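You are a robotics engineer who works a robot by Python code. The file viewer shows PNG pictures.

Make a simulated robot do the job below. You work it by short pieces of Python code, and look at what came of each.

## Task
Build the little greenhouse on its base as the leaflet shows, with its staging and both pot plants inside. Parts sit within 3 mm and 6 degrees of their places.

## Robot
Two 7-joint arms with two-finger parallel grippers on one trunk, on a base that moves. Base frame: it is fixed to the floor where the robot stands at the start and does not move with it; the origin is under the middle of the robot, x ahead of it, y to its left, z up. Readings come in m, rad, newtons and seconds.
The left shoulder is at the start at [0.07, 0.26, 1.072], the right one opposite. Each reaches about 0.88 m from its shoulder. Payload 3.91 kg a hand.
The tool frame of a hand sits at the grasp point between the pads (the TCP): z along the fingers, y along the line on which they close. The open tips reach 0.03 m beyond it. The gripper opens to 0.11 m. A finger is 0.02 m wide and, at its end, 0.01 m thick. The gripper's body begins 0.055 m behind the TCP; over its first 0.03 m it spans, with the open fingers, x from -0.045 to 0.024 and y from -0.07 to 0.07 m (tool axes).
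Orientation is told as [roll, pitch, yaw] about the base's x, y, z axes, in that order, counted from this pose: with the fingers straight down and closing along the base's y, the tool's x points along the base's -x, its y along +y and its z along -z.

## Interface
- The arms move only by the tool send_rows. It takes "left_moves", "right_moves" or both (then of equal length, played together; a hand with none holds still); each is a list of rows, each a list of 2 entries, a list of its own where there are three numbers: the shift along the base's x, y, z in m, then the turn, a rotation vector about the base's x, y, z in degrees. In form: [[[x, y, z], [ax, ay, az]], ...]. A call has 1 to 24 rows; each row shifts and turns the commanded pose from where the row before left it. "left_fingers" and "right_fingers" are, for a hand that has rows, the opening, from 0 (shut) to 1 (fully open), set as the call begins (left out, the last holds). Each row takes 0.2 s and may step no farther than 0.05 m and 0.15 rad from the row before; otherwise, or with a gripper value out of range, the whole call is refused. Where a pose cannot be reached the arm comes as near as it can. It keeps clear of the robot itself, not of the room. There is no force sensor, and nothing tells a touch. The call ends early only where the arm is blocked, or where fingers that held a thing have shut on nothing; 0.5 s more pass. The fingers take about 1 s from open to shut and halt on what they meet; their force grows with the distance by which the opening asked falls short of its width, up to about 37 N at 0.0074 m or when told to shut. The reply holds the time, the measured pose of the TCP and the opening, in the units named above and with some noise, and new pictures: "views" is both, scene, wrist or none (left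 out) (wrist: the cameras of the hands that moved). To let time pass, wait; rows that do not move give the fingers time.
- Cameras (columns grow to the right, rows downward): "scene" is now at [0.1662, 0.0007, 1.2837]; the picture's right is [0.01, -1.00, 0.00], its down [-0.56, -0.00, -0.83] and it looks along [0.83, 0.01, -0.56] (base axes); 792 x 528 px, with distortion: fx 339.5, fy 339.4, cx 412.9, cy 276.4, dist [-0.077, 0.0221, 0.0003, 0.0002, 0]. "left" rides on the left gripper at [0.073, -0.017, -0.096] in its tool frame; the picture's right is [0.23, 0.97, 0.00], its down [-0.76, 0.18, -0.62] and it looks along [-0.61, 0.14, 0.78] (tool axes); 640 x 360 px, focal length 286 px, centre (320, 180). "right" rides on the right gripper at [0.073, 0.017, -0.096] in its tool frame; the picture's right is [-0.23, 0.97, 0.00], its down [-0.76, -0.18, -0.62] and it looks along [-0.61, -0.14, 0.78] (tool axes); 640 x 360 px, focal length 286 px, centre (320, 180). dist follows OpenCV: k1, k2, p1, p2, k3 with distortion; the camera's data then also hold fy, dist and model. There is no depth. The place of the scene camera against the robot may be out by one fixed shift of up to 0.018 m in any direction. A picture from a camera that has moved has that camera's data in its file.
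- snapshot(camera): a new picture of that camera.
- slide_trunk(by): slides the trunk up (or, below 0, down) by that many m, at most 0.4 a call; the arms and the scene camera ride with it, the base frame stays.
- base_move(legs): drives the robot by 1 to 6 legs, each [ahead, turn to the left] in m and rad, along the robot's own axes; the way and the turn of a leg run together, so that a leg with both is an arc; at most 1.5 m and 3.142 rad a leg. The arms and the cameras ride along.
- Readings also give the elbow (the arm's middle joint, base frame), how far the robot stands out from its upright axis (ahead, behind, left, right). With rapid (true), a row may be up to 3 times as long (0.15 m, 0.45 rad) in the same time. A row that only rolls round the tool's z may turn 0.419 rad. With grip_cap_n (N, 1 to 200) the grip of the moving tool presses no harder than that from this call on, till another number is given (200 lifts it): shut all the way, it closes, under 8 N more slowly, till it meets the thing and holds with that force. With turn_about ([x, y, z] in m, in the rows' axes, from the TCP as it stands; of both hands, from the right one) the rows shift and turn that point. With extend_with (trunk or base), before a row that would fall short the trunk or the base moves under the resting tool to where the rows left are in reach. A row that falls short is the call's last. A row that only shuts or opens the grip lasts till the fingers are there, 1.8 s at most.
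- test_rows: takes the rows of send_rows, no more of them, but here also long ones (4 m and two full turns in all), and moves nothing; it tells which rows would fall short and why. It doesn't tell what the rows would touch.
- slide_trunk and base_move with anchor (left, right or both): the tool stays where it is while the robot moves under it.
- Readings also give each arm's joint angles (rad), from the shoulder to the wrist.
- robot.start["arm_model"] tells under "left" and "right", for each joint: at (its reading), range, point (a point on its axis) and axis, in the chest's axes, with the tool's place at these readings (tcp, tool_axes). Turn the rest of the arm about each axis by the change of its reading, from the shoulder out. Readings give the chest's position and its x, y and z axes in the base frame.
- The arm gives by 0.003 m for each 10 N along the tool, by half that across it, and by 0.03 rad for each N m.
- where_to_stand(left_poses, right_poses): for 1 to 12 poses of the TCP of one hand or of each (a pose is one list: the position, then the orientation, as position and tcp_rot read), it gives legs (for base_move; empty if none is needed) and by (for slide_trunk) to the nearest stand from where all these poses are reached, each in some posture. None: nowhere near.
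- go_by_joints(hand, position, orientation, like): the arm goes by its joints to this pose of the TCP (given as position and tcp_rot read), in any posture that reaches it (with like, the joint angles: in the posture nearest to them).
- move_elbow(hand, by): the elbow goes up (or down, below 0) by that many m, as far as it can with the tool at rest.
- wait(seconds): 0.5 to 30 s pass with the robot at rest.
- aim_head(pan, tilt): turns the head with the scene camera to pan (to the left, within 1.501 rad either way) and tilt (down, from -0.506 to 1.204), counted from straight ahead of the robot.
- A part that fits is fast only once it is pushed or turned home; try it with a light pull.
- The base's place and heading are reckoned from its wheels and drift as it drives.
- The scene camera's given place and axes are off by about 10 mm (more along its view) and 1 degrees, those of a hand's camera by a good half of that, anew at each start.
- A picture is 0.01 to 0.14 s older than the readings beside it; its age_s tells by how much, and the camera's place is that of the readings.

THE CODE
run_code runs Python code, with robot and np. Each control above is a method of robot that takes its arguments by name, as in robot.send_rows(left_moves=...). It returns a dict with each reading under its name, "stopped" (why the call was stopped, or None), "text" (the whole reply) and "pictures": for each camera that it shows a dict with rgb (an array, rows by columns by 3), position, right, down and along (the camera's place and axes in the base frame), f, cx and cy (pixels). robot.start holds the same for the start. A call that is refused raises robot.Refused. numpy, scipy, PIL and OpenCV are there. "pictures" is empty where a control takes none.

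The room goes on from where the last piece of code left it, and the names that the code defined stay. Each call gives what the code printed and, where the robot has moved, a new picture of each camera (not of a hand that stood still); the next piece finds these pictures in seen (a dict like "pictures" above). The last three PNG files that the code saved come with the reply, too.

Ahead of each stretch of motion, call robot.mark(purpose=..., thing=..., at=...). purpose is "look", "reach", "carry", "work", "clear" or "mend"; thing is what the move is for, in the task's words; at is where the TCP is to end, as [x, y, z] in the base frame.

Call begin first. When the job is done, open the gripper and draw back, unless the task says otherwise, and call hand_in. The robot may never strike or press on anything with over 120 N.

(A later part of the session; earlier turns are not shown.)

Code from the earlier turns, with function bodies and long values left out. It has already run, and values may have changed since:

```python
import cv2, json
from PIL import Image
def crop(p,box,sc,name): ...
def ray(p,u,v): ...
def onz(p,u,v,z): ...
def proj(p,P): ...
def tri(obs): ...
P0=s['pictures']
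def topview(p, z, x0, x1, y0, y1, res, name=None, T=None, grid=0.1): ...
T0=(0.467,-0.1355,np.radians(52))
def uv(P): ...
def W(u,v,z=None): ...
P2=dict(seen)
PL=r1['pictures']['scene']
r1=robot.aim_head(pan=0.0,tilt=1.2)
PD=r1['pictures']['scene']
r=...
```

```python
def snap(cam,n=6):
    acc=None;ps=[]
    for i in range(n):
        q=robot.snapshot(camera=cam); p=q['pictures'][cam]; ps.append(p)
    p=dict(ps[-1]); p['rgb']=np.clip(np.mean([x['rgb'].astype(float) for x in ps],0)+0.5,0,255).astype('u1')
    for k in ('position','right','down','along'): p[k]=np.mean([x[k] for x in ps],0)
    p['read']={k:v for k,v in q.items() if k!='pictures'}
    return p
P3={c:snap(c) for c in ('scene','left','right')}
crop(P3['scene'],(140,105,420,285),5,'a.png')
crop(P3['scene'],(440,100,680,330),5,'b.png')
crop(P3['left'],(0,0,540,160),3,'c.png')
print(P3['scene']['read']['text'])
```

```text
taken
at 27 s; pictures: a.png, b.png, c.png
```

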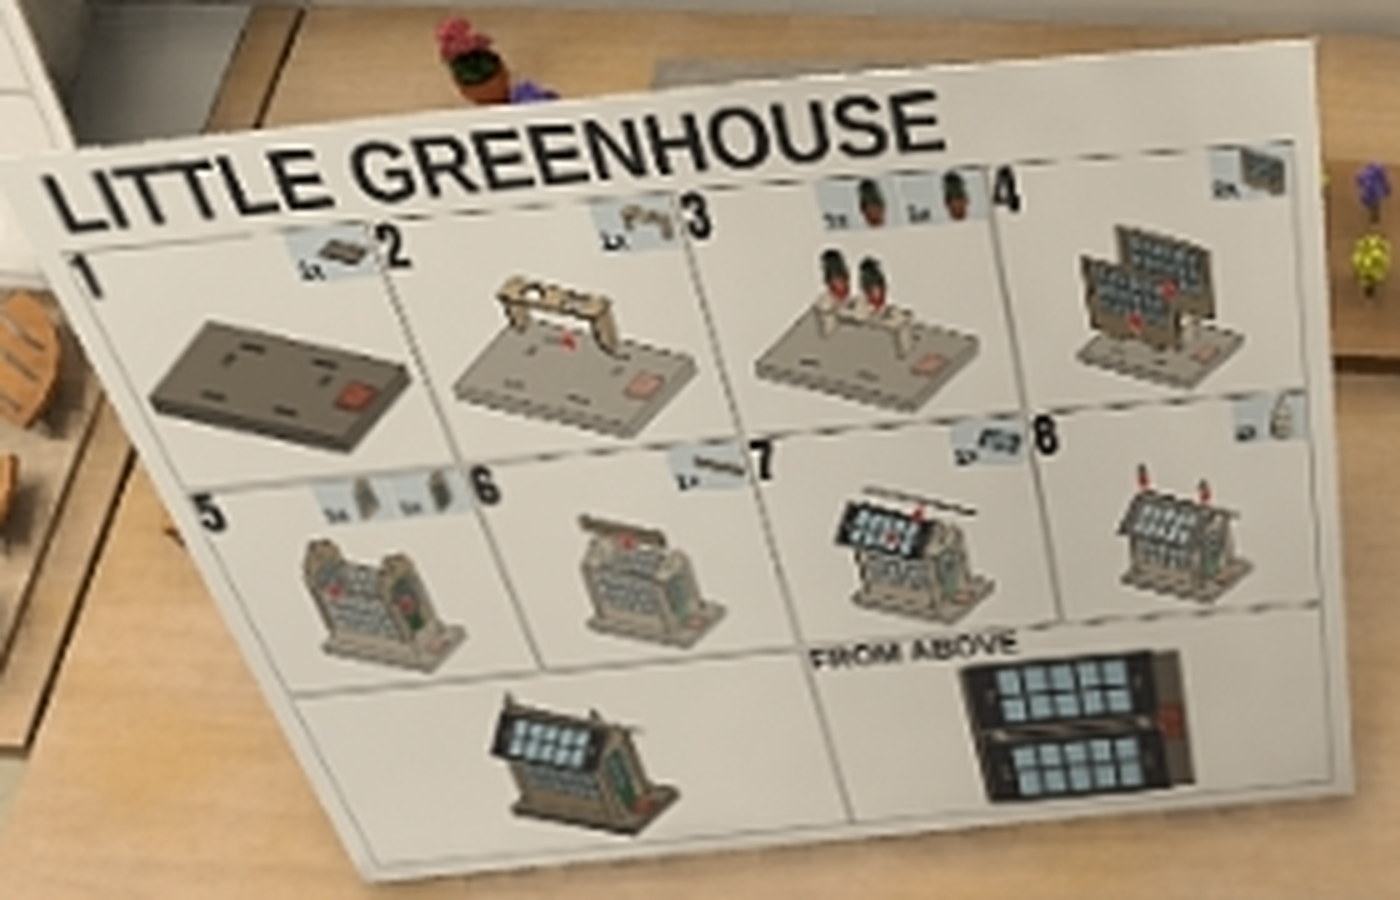

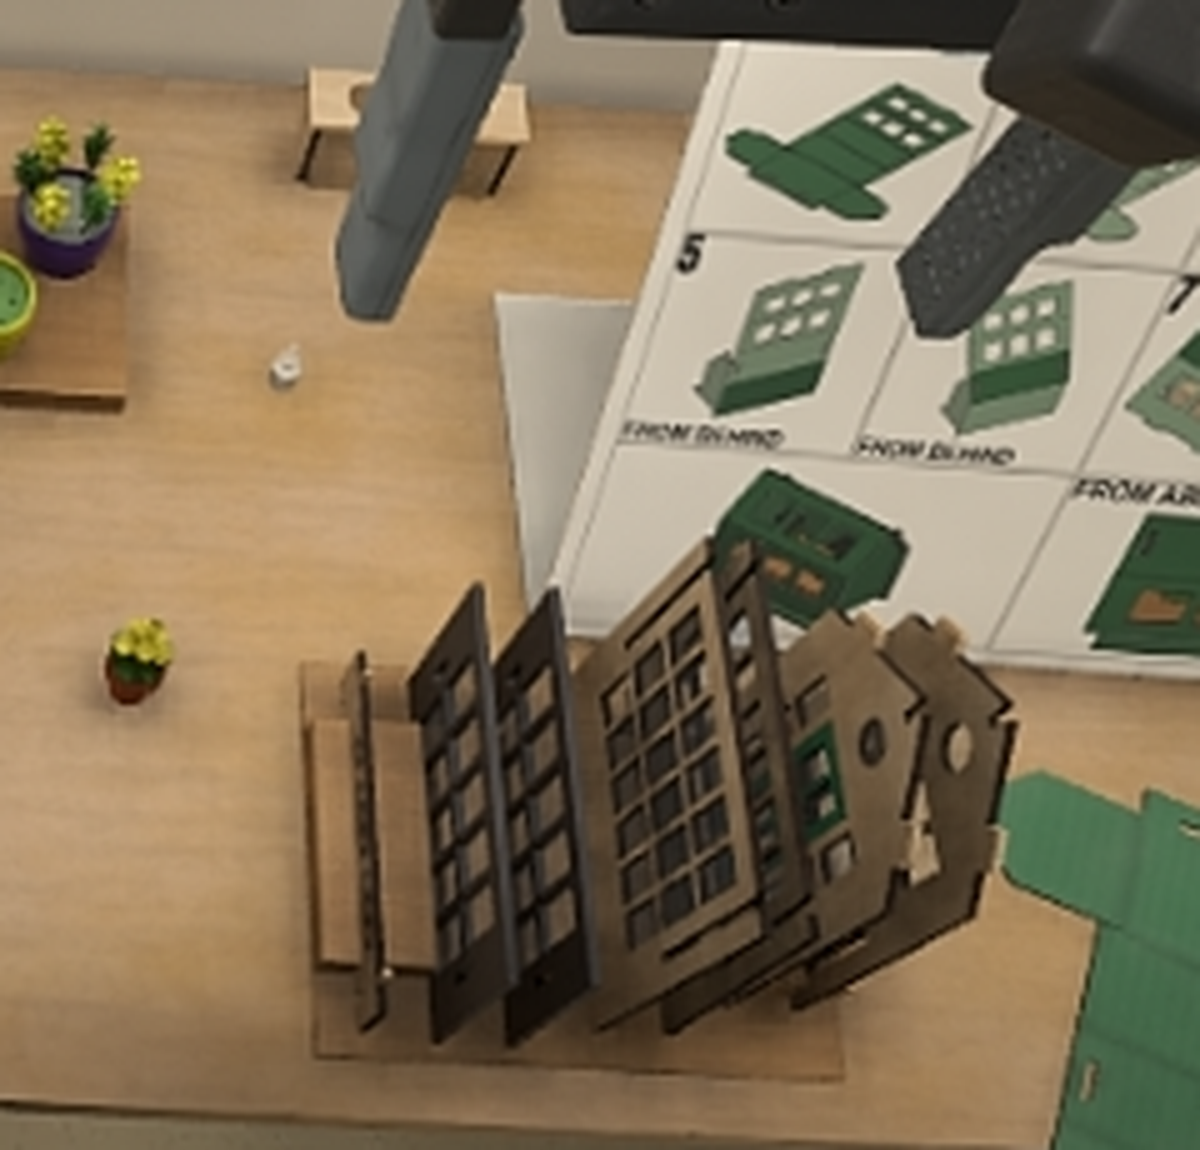

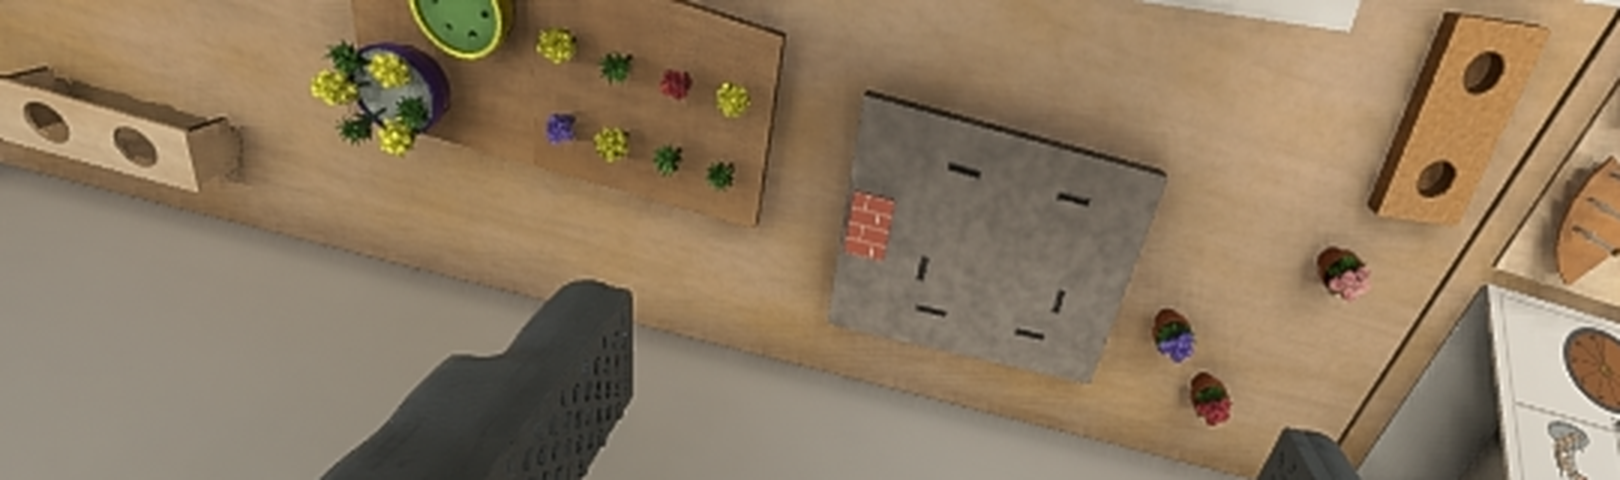

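```python
topview(P3['scene'],0.78,-0.15,0.7,-1.5,0.2,0.0012,'a.png',T=T0);
topview(P3['left'],0.78,-0.15,0.7,-1.5,0.2,0.0012,'b.png',T=T0);
topview(P3['right'],0.78,-0.15,0.7,-1.5,0.2,0.0012,'c.png',T=T0);
for yaw in (0.907,0.907+1.57,0.907-1.57):
    q=robot.where_to_stand(left_poses=[list(map(float,W(0.33,0.5,0.86)))+[0,0,yaw],list(map(float,W(0.33,0.5,1.2)))+[0,0,yaw]])
    print(q['text'])
```

```text
legs: [[0.225, 0.0]]
by: -0.1
legs: [[0.225, 0.0]]
by: -0.1
legs: [[0.225, 0.0]]
by: -0.1
at 27 s; pictures: scene, a.png, b.png, c.png
```

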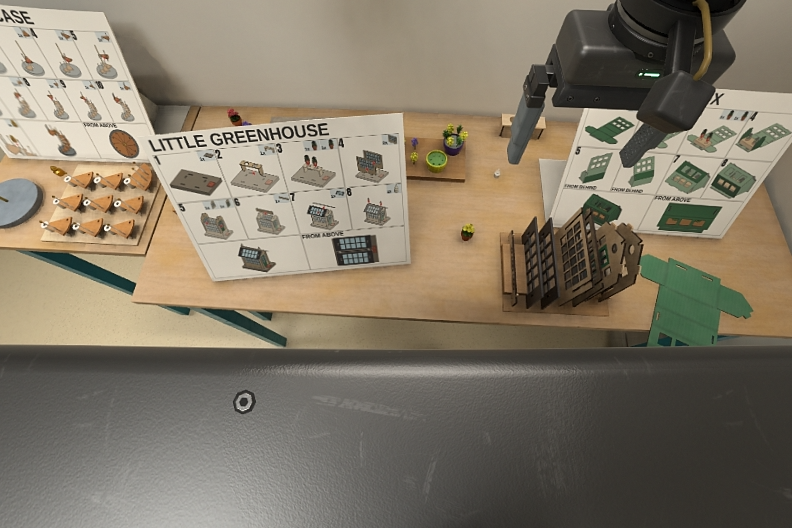

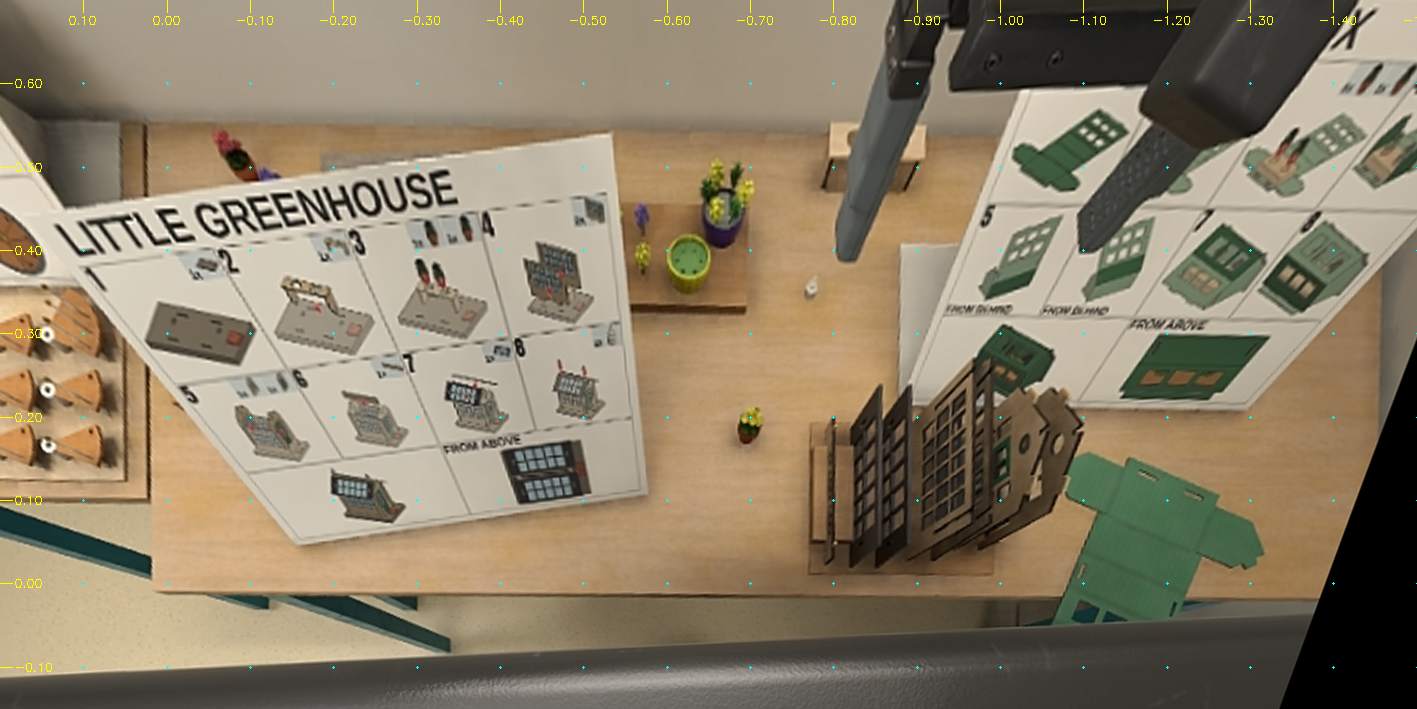

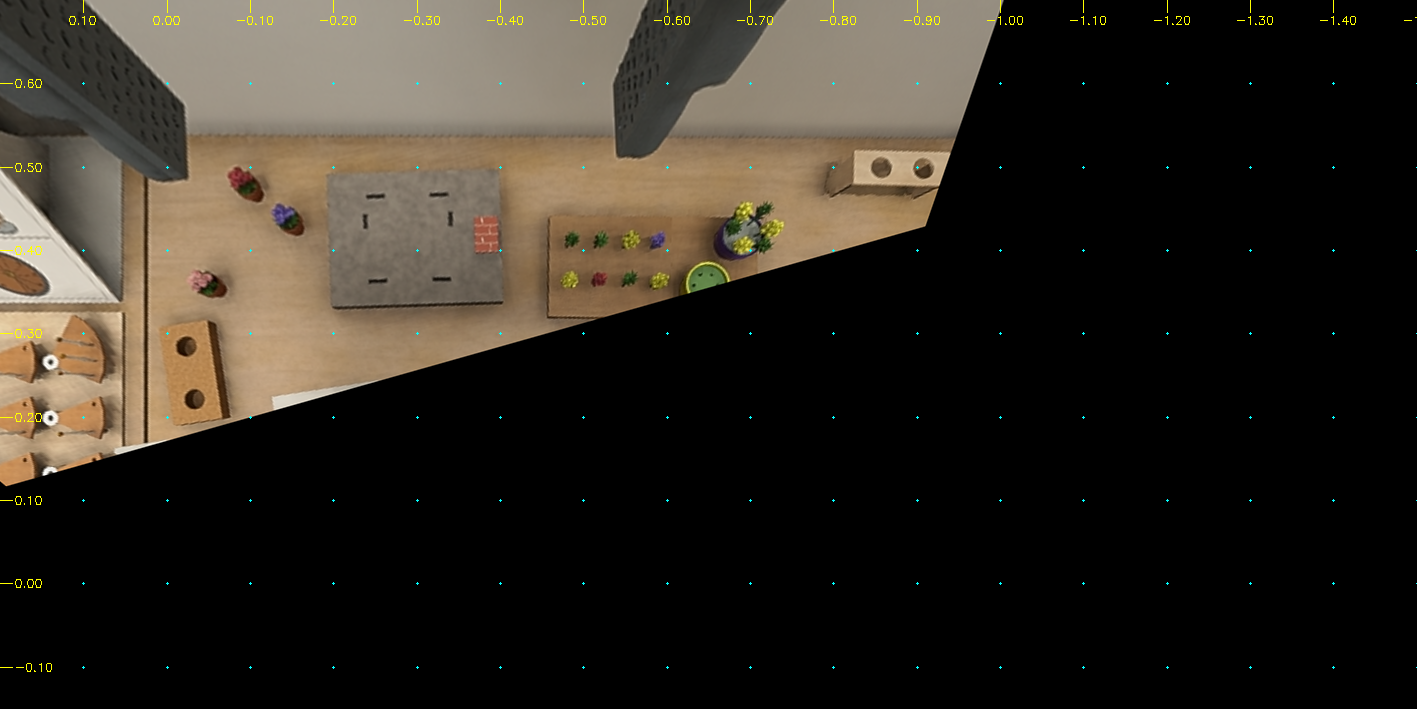

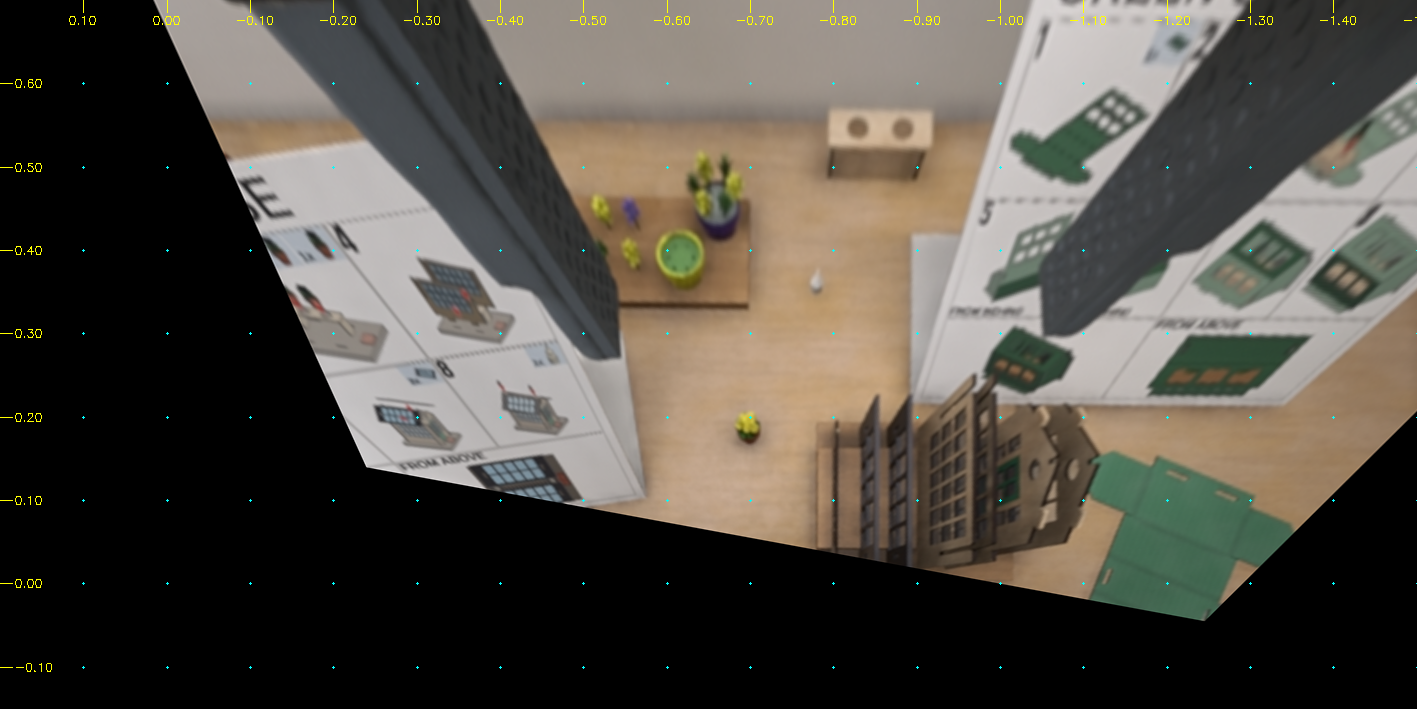

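```python
from scipy.spatial.transform import Rotation as Rot, Slerp
from scipy.optimize import least_squares
AM=robot.start['arm_model']
def rv(v): return Rot.from_rotvec(v).as_matrix()
def Rx(d): return rv([np.radians(d),0,0])
def Ry(d): return rv([0,np.radians(d),0])
def Rz(d): return rv([0,0,np.radians(d)])
RT=Rz(-38); OT=np.array([T0[0],T0[1],0.])
def t2w(p): return OT+RT@np.array(p,float)
def w2t(p): return RT.T@(np.array(p,float)-OT)
D0=np.diag([-1.,1,-1])
def rpy2R(e): return Rot.from_euler('xyz',e).as_matrix()@D0
def R2rpy(R): return Rot.from_matrix(R@D0).as_euler('xyz')
def fk(h,q):
    m=AM[h];R=np.eye(3);t=np.zeros(3);pts=[];ax=[]
    for i in range(7):
        a=np.array(m['axis'][i]);a=a/np.linalg.norm(a);p=np.array(m['point'][i])
        pts.append(R@p+t);ax.append(R@a)
        th=q[i]-m['at'][i];K=np.array([[0,-a[2],a[1]],[a[2],0,-a[0]],[-a[1],a[0],0]])
        Ri=np.eye(3)+np.sin(th)*K+(1-np.cos(th))*K@K
        t=t+R@(p-Ri@p);R=R@Ri
    return R@np.array(m['tcp'])+t, R@np.array(m['tool_axes']).T, np.array(pts),np.array(ax)
def pose(r,h): return w2t(r[h+'_position']), RT.T@rpy2R(r[h+'_tcp_rot'])
def chest(r): return w2t(r['chest position']), RT.T@np.array(r['chest axes']).T
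for h in('left','right'):
    p,R,_,_=fk(h,r[h+'_joint angles']);c,C=chest(r);print(c+C@p,pose(r,h)[0],Rot.from_matrix(C@R@pose(r,h)[1].T).as_rotvec())
q=[robot.snapshot(camera='left') for i in range(5)]
print(q[0].keys())
for x in q: print(x['pictures']['left']['position'],x['pictures']['left']['along'],x['pictures']['left']['right'],x['pictures']['left']['age_s'])
print(np.std([x['pictures']['left']['rgb'].astype(float) for x in q],0).mean())
print(repr(r['left_position']),repr(r['left_tcp_rot']))
```

```text
[0.3565 0.2811 1.2849] [0.3572 0.281  1.2856] [-0.0024 -0.002   0.0002]
[0.7455 0.0623 1.2216] [0.7459 0.06   1.2219] [0.0001 0.0001 0.0013]
dict_keys(['stopped', 'text', 'taken', 'pictures'])
[ 0.8923 -0.2022  1.3823] [ 0.2349  0.5767 -0.7825] [-0.9258  0.378   0.0007] 0.042
[ 0.8923 -0.2022  1.3823] [ 0.2349  0.5767 -0.7825] [-0.9258  0.378   0.0007] 0.042
[ 0.8923 -0.2022  1.3823] [ 0.2349  0.5767 -0.7825] [-0.9258  0.378   0.0007] 0.042
[ 0.8923 -0.2022  1.3823] [ 0.2349  0.5767 -0.7825] [-0.9258  0.378   0.0007] 0.042
[ 0.8923 -0.2022  1.3823] [ 0.2349  0.5767 -0.7825] [-0.9258  0.378   0.0007] 0.042
5.732909936956762
[0.9215, -0.134, 1.2856] [0.001, -0.001, 0.954]
at 27 s; pictures: none, as the robot has not moved
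```

```python
RD=Rz(90)@D0
def ik(h,p,R,c,C,q0,w=0.002):
    pc=C.T@(np.array(p)-c);Rc=C.T@R;rg=np.array(AM[h]['range']);q0=np.clip(q0,rg[:,0]+1e-3,rg[:,1]-1e-3)
    def f(q):
        pp,RR,_,_=fk(h,q);return np.r_[pp-pc,0.3*Rot.from_matrix(RR@Rc.T).as_rotvec(),w*(q-q0)]
    def J(q):
        pp,RR,pt,ax=fk(h,q);return np.vstack([np.cross(ax,pp-pt).T,0.3*ax.T,w*np.eye(7)])
    s_=least_squares(f,q0,J,bounds=(rg[:,0],rg[:,1]),max_nfev=60)
    return s_.x,float(np.linalg.norm(s_.fun[:6]))
CAM={}
for h in('left','right'):
    p=P3[h];tp,tR=pose(r,h)
    Rc=RT.T@np.stack([p['right'],p['down'],p['along']],1)
    CAM[h]=(tR.T@(w2t(p['position'])-tp),tR.T@Rc);print(CAM[h])
ST={'r':r}; CMD={h:pose(r,h) for h in('left','right')}
def densify(start,wps,step=0.045,rstep=0.135,smooth=0):
    # returns list of poses, evenly spread along the way
    P=[np.array(start[0],float)]+[np.array(w[0],float) for w in wps];Rs=[start[1]]+[w[1] for w in wps]
    L=[0]
    for i in range(1,len(P)):
        L.append(L[-1]+max(np.linalg.norm(P[i]-P[i-1])/step,Rot.from_matrix(Rs[i]@Rs[i-1].T).magnitude()/rstep,1e-6))
    n=max(1,int(np.ceil(L[-1]-1e-6)));ts=np.minimum(np.linspace(0,L[-1],n+1),L[-1]);sl=Slerp(L,Rot.from_matrix(np.array(Rs)))
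    PP=np.stack([np.interp(ts,L,np.array(P)[:,k]) for k in range(3)],1)
    for _ in range(smooth): PP[1:-1]=0.5*PP[1:-1]+0.25*(PP[2:]+PP[:-2])
    return [(PP[i],sl(ts[i]).as_matrix()) for i in range(1,n+1)]
def torows(start,poses):
    rows=[];p0,R0=start
    for p,R in poses:
        rows.append([[float(x) for x in RT@(p-p0)],[float(x) for x in np.degrees(RT@Rot.from_matrix(R@R0.T).as_rotvec())]]);p0,R0=p,R
    return rows
def test(h,wps,start=None):
    st=start or CMD[h]
    ps=([start] if start else [])+[(np.array(p,float),R) for p,R in wps]
    q=robot.test_rows(**{h+'_moves':torows(CMD[h],ps)});print(q['text']);return q
def go(h,wps,fing=None,step=0.045,rstep=0.135,smooth=0,cap=None,quiet=False):
    poses=densify(CMD[h],wps,step,rstep,smooth)
    nb=int(np.ceil(len(poses)/24));per=int(np.ceil(len(poses)/nb))
    for i in range(0,len(poses),per):
        ch=poses[i:i+per];kw={h+'_moves':torows(CMD[h],ch)}
        if fing is not None: kw[h+'_fingers']=float(fing/0.11)
        if cap is not None: kw['grip_cap_n']=cap
        q=robot.send_rows(**kw);ST['r']=q;CMD[h]=ch[-1]
        m=pose(q,h);e=m[0]-CMD[h][0];er=np.degrees(Rot.from_matrix(m[1]@CMD[h][1].T).as_rotvec())
        extra=q['text'].split('head pan, tilt')[-1].split('\n')[1:]
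        if q['stopped'] or extra:
            print('!!',q['stopped'],extra)
            if q['stopped'] or np.linalg.norm(e)>0.01:
                print('at',m[0],'err',e*1000,er);CMD[h]=m;raise RuntimeError('stopped')
    if not quiet: print(h,'at',m[0],'err mm',np.round(e*1000,1),'deg',np.round(er,2),'open',q[h+'_opening'],'q',q[h+'_joint angles'],'chest z',q['chest position'][2])
    return q
def tp(p):
    q=dict(p);q['position']=w2t(p['position'])
    for k in('right','down','along'): q[k]=RT.T@np.array(p[k])
    return q
PIC={}
def shot(cam,name,n=8):
    p=tp(snap(cam,n));p['cam']=cam;p['r']=ST['r']
    if cam!='scene': p['tool']=pose(ST['r'],cam);p['cmd']=CMD[cam]
    PIC[name]=p;return p
BL=np.array([0.158,0.047,0.78]);BR=np.array([0.577,0.107,0.78]);TL=np.array([0.135,0.19,1.054])
def leaf(a,b): return BL+a*(BR-BL)+b*(TL-BL)
def lookpose(h,target,R,dist,px=(320,75)):
    cp,cR=CAM[h];d=cR@np.array([(px[0]-320)/286,(px[1]-180)/286,1]);d/=np.linalg.norm(d)
    return np.array(target)-R@(cp+dist*d),R
nl=np.cross(BR-BL,TL-BL);nl/=np.linalg.norm(nl)
c,C=chest(r);print(c)
L1=lookpose('left',leaf(0.58,0.72),Rz(0)@Rx(35)@RD,0.19)
L2=lookpose('left',leaf(0.5,0.40),Rz(0)@Rx(30)@RD,0.19)
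q0=np.array(r['left_joint angles'])
for L in(L1,L2):
    q0,e=ik('left',*L,c,C,q0);print(L[0],(L[0]-BL)@nl,q0,e,c+fk('left',q0)[2][3:6]@C.T)
test('left',[((0.39,0.17,1.17),Rx(20)@RD),L1,L2]);
```

```text
(array([ 0.0724, -0.0155, -0.0968]), array([[ 0.2272, -0.7627, -0.6055],
       [ 0.9739,  0.178 ,  0.1412],
       [ 0.    , -0.6218,  0.7832]]))
(array([ 0.0707,  0.0173, -0.0953]), array([[-0.2258, -0.7607, -0.6086],
       [ 0.9741, -0.1762, -0.1412],
       [ 0.0002, -0.6247,  0.7809]]))
[ 0.6024 -0.2965  1.2914]
[0.3824 0.1486 1.054 ] 0.06727922694726707 [ 2.1288  0.4756 -2.5656  2.4287 -0.5794 -0.7346  3.002 ] 0.049896893587926955 [[0.1666 0.0589 1.4514]
 [0.3225 0.064  1.2768]
 [0.3345 0.0538 1.2009]]
[0.3563 0.1048 0.9692] 0.0626425096300979 [ 1.8575  0.515  -2.5656  2.4356 -0.6257 -0.9267  3.002 ] 0.032019452434107434 [[0.1521 0.0837 1.3617]
 [0.3136 0.0468 1.1964]
 [0.3249 0.0165 1.1259]]
left hand would fall short: row 1, 2, 3 (row 1: joint 5, 7 at its end (1 is at the shoulder); short by 0.047 m and 0.105 rad; another posture of the arm reaches the last pose; with extend_with the robot looks for a place from which the rows are in reach)
at 27 s; pictures: scene
```

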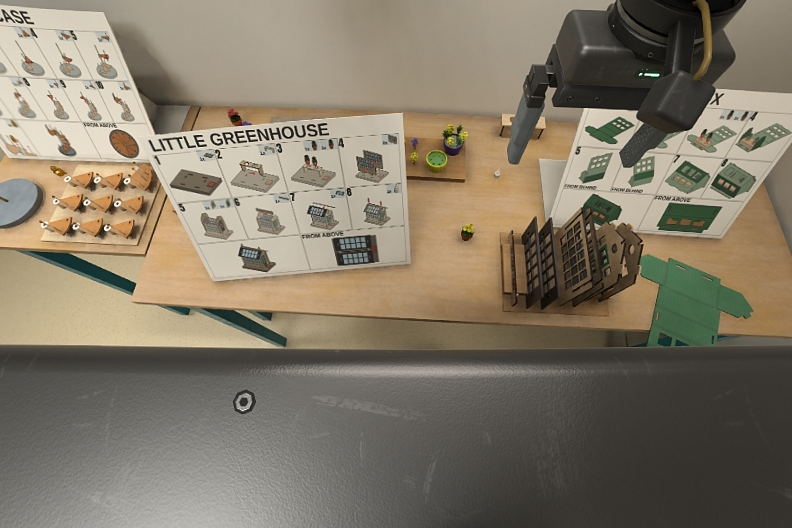

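```python
RG=np.array(AM['left']['range'])
def marg(q): return float(np.min(np.minimum(q-RG[:,0],RG[:,1]-q)))
def track(h,poses,c,C,q0,it=12):
    # damped IK with limit avoidance
    q=np.array(q0,float);out=[];worst=0
    for p,R in poses:
        pc=C.T@(np.array(p)-c);Rc=C.T@R
        for k in range(it):
            pp,RR,pt,ax=fk(h,q);e=np.r_[pc-pp,0.3*Rot.from_matrix(Rc@RR.T).as_rotvec()]
            J=np.vstack([np.cross(ax,pp-pt).T,0.3*ax.T])
            g=np.clip(0.35-(q-RG[:,0]),0,None)-np.clip(0.35-(RG[:,1]-q),0,None)
            Ji=J.T@np.linalg.inv(J@J.T+1e-5*np.eye(6));dq=Ji@e+(np.eye(7)-Ji@J)@g*(0.5 if k<it-3 else 0)
            dq*=min(1,0.3/max(1e-9,np.abs(dq).max()));q=np.clip(q+dq,RG[:,0],RG[:,1])
        pp,RR,pt,ax=fk(h,q);e=np.r_[pc-pp,0.3*Rot.from_matrix(Rc@RR.T).as_rotvec()]
        worst=max(worst,np.linalg.norm(e));out.append(q.copy())
    return np.array(out),worst
q0=np.array(r['left_joint angles'])
for yaw in(0,-30,-60,-90,-120,-180):
  for el in (35,50):
    cp,cR=CAM['left'];d=Rz(yaw)@RD@cR@np.array([0,-0.367,1]);d/=np.linalg.norm(d)
    dt=np.array([0,np.cos(np.radians(el)),-np.sin(np.radians(el))]);ax=np.cross(d,dt);R=rv(ax/np.linalg.norm(ax)*np.arccos(d@dt))@Rz(yaw)@RD
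    L=lookpose('left',leaf(0.58,0.72),R,0.19);Lb=lookpose('left',leaf(0.5,0.4),R,0.19)
    Q,w=track('left',densify(CMD['left'],[((0.37,0.2,1.22),Rz(yaw*0.7)@RD),L,Lb]),c,C,q0)
    print(yaw,el,round(w,4),round(marg(Q[-1]),2),Q[-1],L[0],round((L[0]-BL)@nl,3),c+C@fk('left',Q[-1])[2][3])
```

```text
0 35 0.2907 0.0 [ 1.9994  0.0779 -2.5656  2.5133 -0.1778 -1.2817  3.002 ] [0.378  0.1461 1.0525] 0.068 [0.3098 0.1151 1.4249]
0 50 0.0493 0.0 [ 1.8095  0.5667 -2.2846  2.3936 -0.9583 -0.6508  3.002 ] [0.3777 0.1668 1.06  ] 0.053 [0.1406 0.0791 1.3499]
-30 35 0.3758 0.0 [ 2.3688 -0.4014 -2.5656  2.5133  0.121  -1.2349  3.002 ] [0.3956 0.1455 1.0517] 0.071 [0.4902 0.0256 1.5178]
-30 50 0.019 0.0 [ 1.8227  0.2977 -2.308   2.3873 -1.1498 -0.6159  3.002 ] [0.3961 0.1659 1.0592] 0.056 [0.2331 0.1184 1.3628]
-60 35 0.2493 0.0 [ 1.721  -0.4014 -2.5656  2.5133 -1.4661 -1.0199  3.002 ] [0.4113 0.1404 1.0445] 0.074 [0.4863 0.11   1.3167]
-60 50 0.0 0.01 [ 1.8334 -0.0186 -2.4261  2.3874 -1.2397 -0.6065  2.996 ] [0.4123 0.1587 1.0531] 0.062 [0.349  0.1329 1.3667]
-90 35 0.1763 0.0 [ 1.5795 -0.4014 -2.5656  2.5133 -1.4661 -0.8422  3.002 ] [0.4219 0.1314 1.0316] 0.077 [0.4863 0.1102 1.2683]
-90 50 0.0 0.03 [ 1.7499 -0.3001 -2.5334  2.3995 -1.4178 -0.6108  2.9467] [0.4226 0.146  1.0424] 0.069 [0.4511 0.1217 1.3297]
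-120 35 0.241 0.0 [ 1.4234 -0.4014 -2.5656  2.4912 -1.4661 -0.5728  3.002 ] [0.4239 0.1197 1.0149] 0.079 [0.4867 0.1024 1.2154]
-120 50 0.1209 0.0 [ 1.5987 -0.4014 -2.5656  2.425  -1.4661 -0.5987  2.9157] [0.4235 0.1302 1.0292] 0.077 [0.4862 0.1106 1.2748]
-180 35 0.5126 0.0 [ 1.0816 -0.4014 -2.5656  2.3534 -1.4661  0.0362  2.5998] [0.3939 0.1011 0.9884] 0.08 [0.4888 0.0577 1.1078]
-180 50 0.4302 0.0 [ 1.2525 -0.4014 -2.5656  2.5133 -1.4661 -0.3162  2.6346] [0.3934 0.1068 1.0096] 0.084 [0.4875 0.0847 1.1597]
at 27 s; pictures: none, as the robot has not moved
```

```python
for h in('left',):
    p,R,pt,ax=fk(h,np.zeros(7));print(p);print(R);print(pt);print(ax)
```

```text
[ 0.0699  0.2601 -0.8778]
[[-1.      0.0001  0.0003]
 [ 0.0001  1.     -0.0001]
 [-0.0003 -0.0001 -1.    ]]
[[ 0.0698  0.1878  0.0001]
 [ 0.0698  0.2602  0.0001]
 [ 0.0698  0.2601 -0.1134]
 [ 0.1008  0.2601 -0.3783]
 [ 0.0698  0.2601 -0.6103]
 [ 0.0698  0.2601 -0.6878]
 [ 0.0699  0.2601 -0.7428]]
[[ 0.     -1.      0.    ]
 [ 1.      0.      0.0002]
 [-0.0002 -0.      1.    ]
 [-0.     -1.      0.    ]
 [ 1.     -0.0001  0.0002]
 [-0.0002 -1.      0.0001]
 [-0.0003  0.0001  1.    ]]
at 27 s; pictures: none, as the robot has not moved
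```

```python
def rax(a,t):
    t=np.atleast_1d(t);v=np.zeros((len(t),3));v[:,a]=t;return Rot.from_rotvec(v).as_matrix()
def wrap(a): return (a+np.pi)%(2*np.pi)-np.pi
def allik(p,R,c,C,h='left',n=121):
    pc=C.T@(np.array(p,float)-c);G=C.T@R@D0
    M=np.diag([1.,-1,1])
    if h=='right': pc=M@pc;G=M@G@M
    S=np.array([0.0698,0.2601,0]);W6=pc+0.19*G[:,2];s7=G.T@(S-W6);d2=s7@s7
    q5=np.linspace(-1.466,1.466,n)
    bx,bz=0.031,0.232+0.0775*np.cos(q5);by=0.0775*np.sin(q5)
    Lb=np.hypot(bx,bz);La=np.hypot(0.031,0.3783)
    cs=(d2-by**2-La**2-Lb**2)/(2*La*Lb);ok=np.abs(cs)<1
    q4=np.arccos(np.clip(cs,-1,1))+np.arctan2(bx,bz)+np.arctan2(0.031,0.3783)
    q4,q5=q4[ok],q5[ok]
    if not len(q4): return np.zeros((0,7)),np.zeros((0,4,3))
    s4=np.array([0.031,0,0.232])+rax(1,q4)@np.array([-0.031,0,0.3783])
    s5=np.einsum('nij,nj->ni',rax(0,-q5),s4)+[0,0,0.0775]
    rho=np.hypot(s7[0],s7[1]);ph=np.arctan2(s7[1],s7[0]);ok=np.abs(s5[:,1])<rho
    q4,q5,s5=q4[ok],q5[ok],s5[ok]
    if not len(q4): return np.zeros((0,7)),np.zeros((0,4,3))
    a=np.arcsin(s5[:,1]/rho);a=np.r_[a,np.pi-a];q4=np.r_[q4,q4];q5=np.r_[q5,q5];s5=np.r_[s5,s5]
    q7=wrap(a-ph);q6=wrap(np.arctan2(rho*np.cos(a),s7[2])-np.arctan2(s5[:,0],s5[:,2]))
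    F5=G@rax(2,-q7)@rax(1,q6);F4=F5@rax(0,-q5);F3=F4@rax(1,q4)
    e=Rot.from_matrix(F3).as_euler('YXZ')
    j5=W6+0.0775*F5[:,:,2];el=j5+F4@np.array([0.031,0,0.232])
    pts=np.stack([np.tile(S,(len(q4),1)),el,j5,np.tile(W6,(len(q4),1))],1)
    Q=np.r_[np.c_[-e[:,0],e[:,1],e[:,2],q4,q5,q6,q7],np.c_[wrap(-e[:,0]+np.pi),wrap(np.pi-e[:,1]),wrap(e[:,2]+np.pi),q4,q5,q6,q7]];pts=np.r_[pts,pts]
    ok=np.all((Q>RG[:,0])&(Q<RG[:,1]),1)
    if h=='right': pts=pts@M
    return Q[ok],c+pts[ok]@C.T
Q,pts=allik(*CMD['left'],c,C,n=601);print(Q[np.argmin(np.abs(Q-q0).sum(1))],q0)
Q,pts=allik(*CMD['right'],c,C,'right',n=601);print(Q[np.argmin(np.abs(Q-r['right_joint angles']).sum(1))],r['right_joint angles'])
OBS=np.array([leaf(a,b) for a in np.linspace(0,1,15) for b in(1,0.85,0.7)]+[[u,0.36,1.03] for u in np.linspace(0.89,1.3,12)]+[[u,0.52,1.02] for u in np.linspace(-0.09,-0.5,10)])
def clear(pts):
    t=np.linspace(0,1,7)[:,None]
    X=np.concatenate([pts[:,i,None]*(1-t)+pts[:,i+1,None]*t for i in range(3)],1)
    d=np.linalg.norm(X[:,:,None]-OBS,axis=3).min((1,2))
    return np.minimum(d,0.59-X[:,:,1].max(1))-0.06
def score(p,R,c,C,h='left'):
    Q,pts=allik(p,R,c,C,h,n=61)
    if not len(Q): return -1,None
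    m=np.minimum(Q-RG[:,0],RG[:,1]-Q);m[:,3]=np.minimum(m[:,3],Q[:,3]-0.3)
    sc=np.minimum(m.min(1),clear(pts)*5);i=np.argmax(sc);return sc[i],Q[i]
def stand(u,v,hd,z): return np.array([u,v,z]),Rz(90+hd)
keys=dict(stag=[((0.85,0.5,0.83),-90),((0.29,0.435,0.85),-90)],wall=[((0.91,0.1,0.91),0),((0.91,0.1,1.1),0),((0.29,0.47,0.92),-90),((0.29,0.47,1.06),-90),((0.29,0.35,0.92),-90)],gab=[((0.97,0.1,0.94),0),((0.97,0.1,1.1),0),((0.22,0.41,0.96),0),((0.36,0.41,1.12),0)],pot=[((0.1,0.47,0.81),0),((0.7,0.18,0.81),0)],ridge=[((0.8,0.1,0.82),0)])
for st in[(0.6,-0.15,0,1.25),(0.63,-0.2,-45,1.25),(0.63,-0.2,-30,1.25),(0.6,-0.297,-45,1.2),(0.6,-0.297,-60,1.2),(0.6,-0.297,-60,1.3),(0.6,-0.2,-60,1.3)]:
    print(st)
    for k,v in keys.items():
        print('  ',k,[[round(float(score(p,Rz(y+o)@RD,*stand(*st))[0]),2) for o in(0,-180)] for p,y in v])
```

```text
[ 2.294   0.2306 -2.1807  1.2319 -1.466   0.7864  2.3899] [ 2.293  0.232 -2.183  1.232 -1.464  0.789  2.389]
[ 2.1789  0.4812 -1.5027  2.3936 -1.378   0.6169 -2.7175] [2.176, 0.48, -1.506, 2.386, -1.382, 0.613, -2.728]
(0.6, -0.15, 0, 1.25)
   stag [[-1.0, -1.0], [0.44, 0.44]]
   wall [[-1.0, -1.0], [-1.0, -1.0], [0.3, 0.3], [0.29, 0.29], [0.39, 0.39]]
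   gab [[-1.0, -1.0], [-1.0, -1.0], [0.34, 0.34], [0.28, 0.31]]
   pot [[0.28, 0.28], [0.06, 0.06]]
   ridge [[-1.0, -1.0]]
(0.63, -0.2, -45, 1.25)
   stag [[0.15, 0.15], [0.47, 0.47]]
   wall [[0.36, 0.36], [0.43, 0.43], [0.3, 0.3], [0.3, 0.3], [0.44, 0.44]]
   gab [[0.29, 0.29], [0.32, 0.32], [0.53, 0.6], [0.34, 0.45]]
   pot [[0.3, 0.3], [0.26, 0.26]]
   ridge [[0.39, 0.39]]
(0.63, -0.2, -30, 1.25)
   stag [[-1.0, -1.0], [0.44, 0.44]]
   wall [[0.14, 0.14], [0.18, 0.18], [0.3, 0.3], [0.3, 0.3], [0.44, 0.44]]
   gab [[0.01, 0.01], [0.03, 0.03], [0.6, 0.6], [0.31, 0.5]]
   pot [[0.3, 0.3], [0.33, 0.33]]
   ridge [[0.29, 0.29]]
(0.6, -0.297, -45, 1.2)
   stag [[-1.0, -1.0], [0.47, 0.47]]
   wall [[0.44, 0.44], [0.44, 0.44], [0.3, 0.3], [0.3, 0.3], [0.44, 0.44]]
   gab [[0.36, 0.36], [0.34, 0.34], [0.57, 0.6], [0.31, 0.54]]
   pot [[0.14, 0.14], [0.29, 0.29]]
   ridge [[0.41, 0.41]]
(0.6, -0.297, -60, 1.2)
   stag [[0.15, 0.15], [0.47, 0.47]]
   wall [[0.39, 0.39], [0.39, 0.39], [0.3, 0.3], [0.3, 0.3], [0.44, 0.44]]
   gab [[0.4, 0.4], [0.39, 0.39], [0.42, 0.52], [0.24, 0.44]]
   pot [[-1.0, -1.0], [0.2, 0.2]]
   ridge [[0.27, 0.27]]
(0.6, -0.297, -60, 1.3)
   stag [[0.15, 0.15], [0.47, 0.47]]
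   wall [[0.42, 0.42], [0.4, 0.4], [0.3, 0.3], [0.3, 0.3], [0.44, 0.44]]
   gab [[0.42, 0.42], [0.39, 0.39], [0.6, 0.6], [0.38, 0.56]]
   pot [[-1.0, -1.0], [0.3, 0.35]]
   ridge [[0.44, 0.44]]
(0.6, -0.2, -60, 1.3)
   stag [[0.15, 0.15], [0.47, 0.47]]
   wall [[0.42, 0.42], [0.37, 0.37], [0.3, 0.3], [0.3, 0.3], [0.44, 0.44]]
   gab [[0.44, 0.44], [0.46, 0.46], [0.53, 0.6], [0.25, 0.39]]
   pot [[0.3, 0.3], [0.3, 0.3]]
   ridge [[0.39, 0.39]]
at 27 s; pictures: none, as the robot has not moved
```

```python
def aimR(h,yaw,az,el,px=(320,75)):
    cp,cR=CAM[h];d=Rz(yaw)@RD@cR@np.array([(px[0]-320)/286,(px[1]-180)/286,1]);d/=np.linalg.norm(d)
    dt=Rz(az)@np.array([0,np.cos(np.radians(el)),-np.sin(np.radians(el))]);ax=np.cross(d,dt)
    return rv(ax/np.linalg.norm(ax)*np.arccos(d@dt))@Rz(yaw)@RD
res=[]
for yaw in(0,-30,-60,-90,-120,-150):
  for az in(-30,-15,0,20):
    for el in(45,55):
        R=aimR('left',yaw,az,el);L=lookpose('left',leaf(0.58,0.72),R,0.19);Lb=lookpose('left',leaf(0.5,0.4),R,0.19)
        Q,w=track('left',densify(CMD['left'],[((0.37,0.2,1.2),R),L,Lb]),c,C,q0,it=8)
        if w<0.002: print(yaw,az,el,round(marg(Q[-1]),2),Q[-1].round(2),L[0],round((L[0]-BL)@nl,3),c+C@fk('left',Q[-1])[2][3])
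```

```text
0 -30 45 0.24 [ 1.64  1.07 -2.14  2.27 -0.56 -0.35  2.3 ] [0.3489 0.1705 1.053 ] 0.043 [ 0.011  -0.0483  1.2879]
0 -30 55 0.32 [ 1.72  0.93 -2.13  2.19 -0.74 -0.21  2.52] [0.355  0.1822 1.0568] 0.036 [ 0.0407 -0.0053  1.3108]
0 -15 45 0.12 [ 1.67  0.91 -2.17  2.39 -0.72 -0.66  2.59] [0.3625 0.1628 1.0563] 0.053 [0.0448 0.0005 1.299 ]
0 -15 55 0.23 [ 1.71  0.82 -2.09  2.29 -0.9  -0.4   2.75] [0.3656 0.1764 1.0596] 0.043 [0.0672 0.0248 1.3141]
-30 -30 45 0.16 [ 1.74  0.89 -2.23  2.35 -0.67 -0.54  2.13] [0.3661 0.1664 1.0581] 0.052 [0.049  0.0046 1.3146]
-30 -30 55 0.25 [ 1.81  0.74 -2.23  2.26 -0.81 -0.34  2.32] [0.3731 0.179  1.0612] 0.043 [0.0896 0.0422 1.3437]
-30 -15 45 0.07 [ 1.75  0.62 -2.25  2.44 -0.96 -0.78  2.64] [0.3804 0.1602 1.0584] 0.059 [0.1246 0.0719 1.3289]
-30 -15 55 0.19 [ 1.82  0.57 -2.24  2.32 -0.96 -0.47  2.61] [0.3842 0.1742 1.0615] 0.049 [0.1411 0.0786 1.3544]
-30 0 55 0.08 [ 1.82  0.36 -2.25  2.32 -1.13 -0.47  2.92] [0.3962 0.1731 1.0605] 0.051 [0.2121 0.1113 1.3634]
-60 -30 45 0.07 [ 1.73  0.69 -2.24  2.44 -0.87 -0.78  2.05] [0.3815 0.1566 1.0573] 0.062 [0.1025 0.0564 1.3203]
-60 -30 55 0.17 [ 1.81  0.56 -2.24  2.35 -0.96 -0.52  2.16] [0.3888 0.1688 1.0605] 0.053 [0.1437 0.0807 1.3518]
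-60 -15 45 0.02 [ 1.79  0.21 -2.42  2.49 -1.2  -0.9   2.84] [0.3964 0.1521 1.0547] 0.066 [0.2636 0.1286 1.3481]
-60 -15 55 0.14 [ 1.81  0.33 -2.27  2.37 -1.15 -0.58  2.53] [0.4004 0.1652 1.0583] 0.057 [0.2217 0.1157 1.3579]
-60 0 55 0.18 [ 1.84  0.08 -2.35  2.33 -1.21 -0.49  2.79] [0.4126 0.1651 1.0549] 0.057 [0.3116 0.1312 1.3705]
-60 20 55 0.13 [ 1.83 -0.11 -2.37  2.18 -1.27 -0.26  2.87] [0.4278 0.1704 1.0488] 0.051 [0.3849 0.1303 1.3663]
-90 -30 55 0.07 [ 1.77  0.35 -2.29  2.45 -1.16 -0.74  2.11] [0.399  0.1537 1.0549] 0.065 [0.2152 0.1159 1.3439]
-90 -15 55 0.08 [ 1.81  0.   -2.44  2.44 -1.26 -0.72  2.54] [0.4108 0.1508 1.0505] 0.067 [0.3404 0.1349 1.3568]
-90 0 55 0.1 [ 1.79 -0.19 -2.46  2.36 -1.34 -0.55  2.7 ] [0.4227 0.1513 1.0452] 0.066 [0.4124 0.129  1.3488]
-90 20 55 0.08 [ 1.76 -0.31 -2.44  2.19 -1.39 -0.28  2.63] [0.4372 0.1565 1.0374] 0.059 [0.4554 0.1197 1.3352]
at 27 s; pictures: none, as the robot has not moved
```

```python
def toolpts(o=0.11):
    P=[[x,sy*(o/2+y),0.03] for x in(-0.01,0.01) for sy in(-1,1) for y in(0,0.012)]
    P+=[[x,y,-0.055] for x in(-0.045,0.024) for y in(-0.07,0.07)]+[[0.1,y,-0.085] for y in(-0.045,0.01)]
    return np.array(P)
R=aimR('left',-30,-20,50)
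L1=lookpose('left',leaf(0.6,0.74),R,0.195);L2=lookpose('left',leaf(0.45,0.40),R,0.195)
for L in(L1,L2): print(L[0],((L[0]+toolpts()@L[1].T-BL)@nl).min())
test('left',[((0.37,0.2,1.19),R),L1,L2]);
```

```text
[0.3847 0.1696 1.0696] -0.004566515221093875
[0.3297 0.112  0.9765] -0.004566515221093919
every row is in reach
at 27 s; pictures: scene
```

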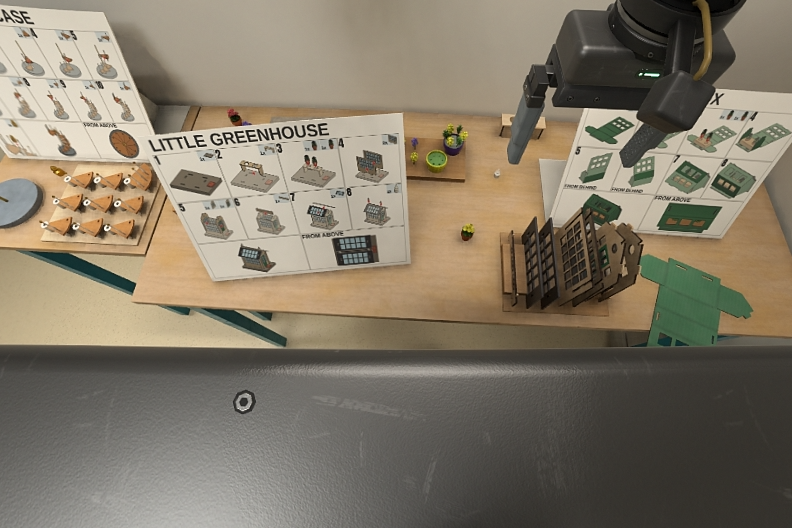

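```python
for yaw,az,el in[(0,-15,45),(0,-20,42),(-30,-20,45),(-30,-20,50),(-60,-20,50),(-60,-10,52)]:
    R=aimR('left',yaw,az,el)
    L1=lookpose('left',leaf(0.6,0.72),R,0.19);L2=lookpose('left',leaf(0.45,0.40),R,0.19)
    print(yaw,az,el,L1[0],((L1[0]+toolpts(0.02)@L1[1].T-BL)@nl).min())
    test('left',[((0.37,0.19,1.19),R),L1,L2]);
```

```text
0 -15 45 [0.3709 0.164  1.0563] 0.017628464727759734
every row is in reach
0 -20 42 [0.3649 0.1623 1.0538] 0.016458388664721078
every row is in reach
-30 -20 45 [0.3838 0.163  1.0585] 0.01885813362267598
every row is in reach
-30 -20 50 [0.3863 0.1697 1.0603] 0.014588811043120577
every row is in reach
-60 -20 50 [0.4022 0.1607 1.0578] 0.022392988083738206
every row is in reach
-60 -10 52 [0.412  0.162  1.0564] 0.021976558477368926
every row is in reach
at 27 s; pictures: scene
```

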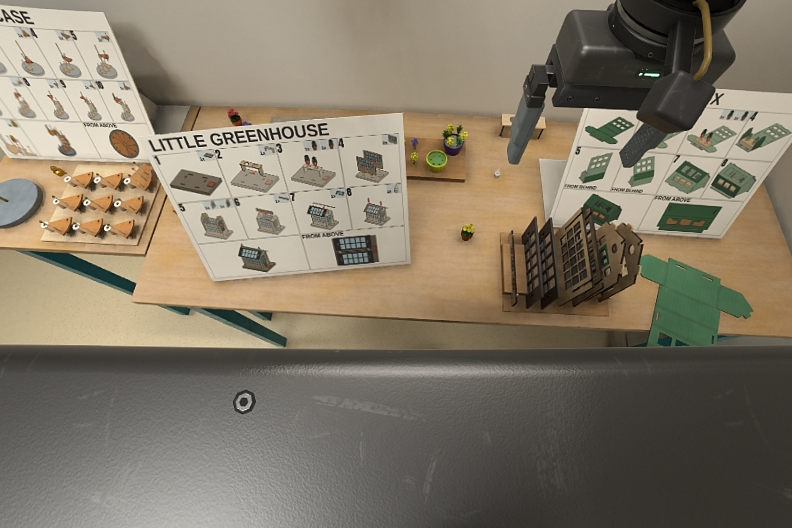

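```python
RL=aimR('left',0,-15,45)
L1=lookpose('left',leaf(0.56,0.70),RL,0.207)
def mark(pu,th,p): robot.mark(purpose=pu,thing=th,at=[float(x) for x in t2w(p)])
mark('look','leaflet',L1[0])
for k in P3: PIC['p3'+k]=tp(P3[k]); PIC['p3'+k]['cam']=k
PIC['p3left']['tool']=CMD['left'];PIC['p3right']['tool']=CMD['right']
go('left',[((0.36,0.17,1.17),RL),L1],fing=0.02,smooth=1)
p=shot('left','leaf1',16)
def rect(p,O,ex,ey,w,h,res,name=None):
    X,Y=np.meshgrid(np.arange(0,w,res),np.arange(h,0,-res))
    P=O+X.reshape(-1,1)*ex+Y.reshape(-1,1)*ey;u=proj(p,P)
    u[(P-p['position'])@p['along']<0.005]=-10
    im=cv2.remap(np.ascontiguousarray(p['rgb']),u[:,0].reshape(X.shape).astype('f4'),u[:,1].reshape(X.shape).astype('f4'),cv2.INTER_LANCZOS4)
    if name: Image.fromarray(im).save(name)
    return im
def un(v): return np.array(v,float)/np.linalg.norm(v)
rect(p,BL,un(BR-BL),un(TL-BL),0.44,0.32,0.00028,'a.png');
```

```text
left at [0.3517 0.147  1.0626] err mm [ 0.2 -0.2 -0.2] deg [-0.19 -0.14  0.11] open 0.02 q [1.909, 0.848, -2.03, 2.4, -0.946, -0.391, 2.852] chest z 1.2922
at 29 s; pictures: scene, left, a.png
```

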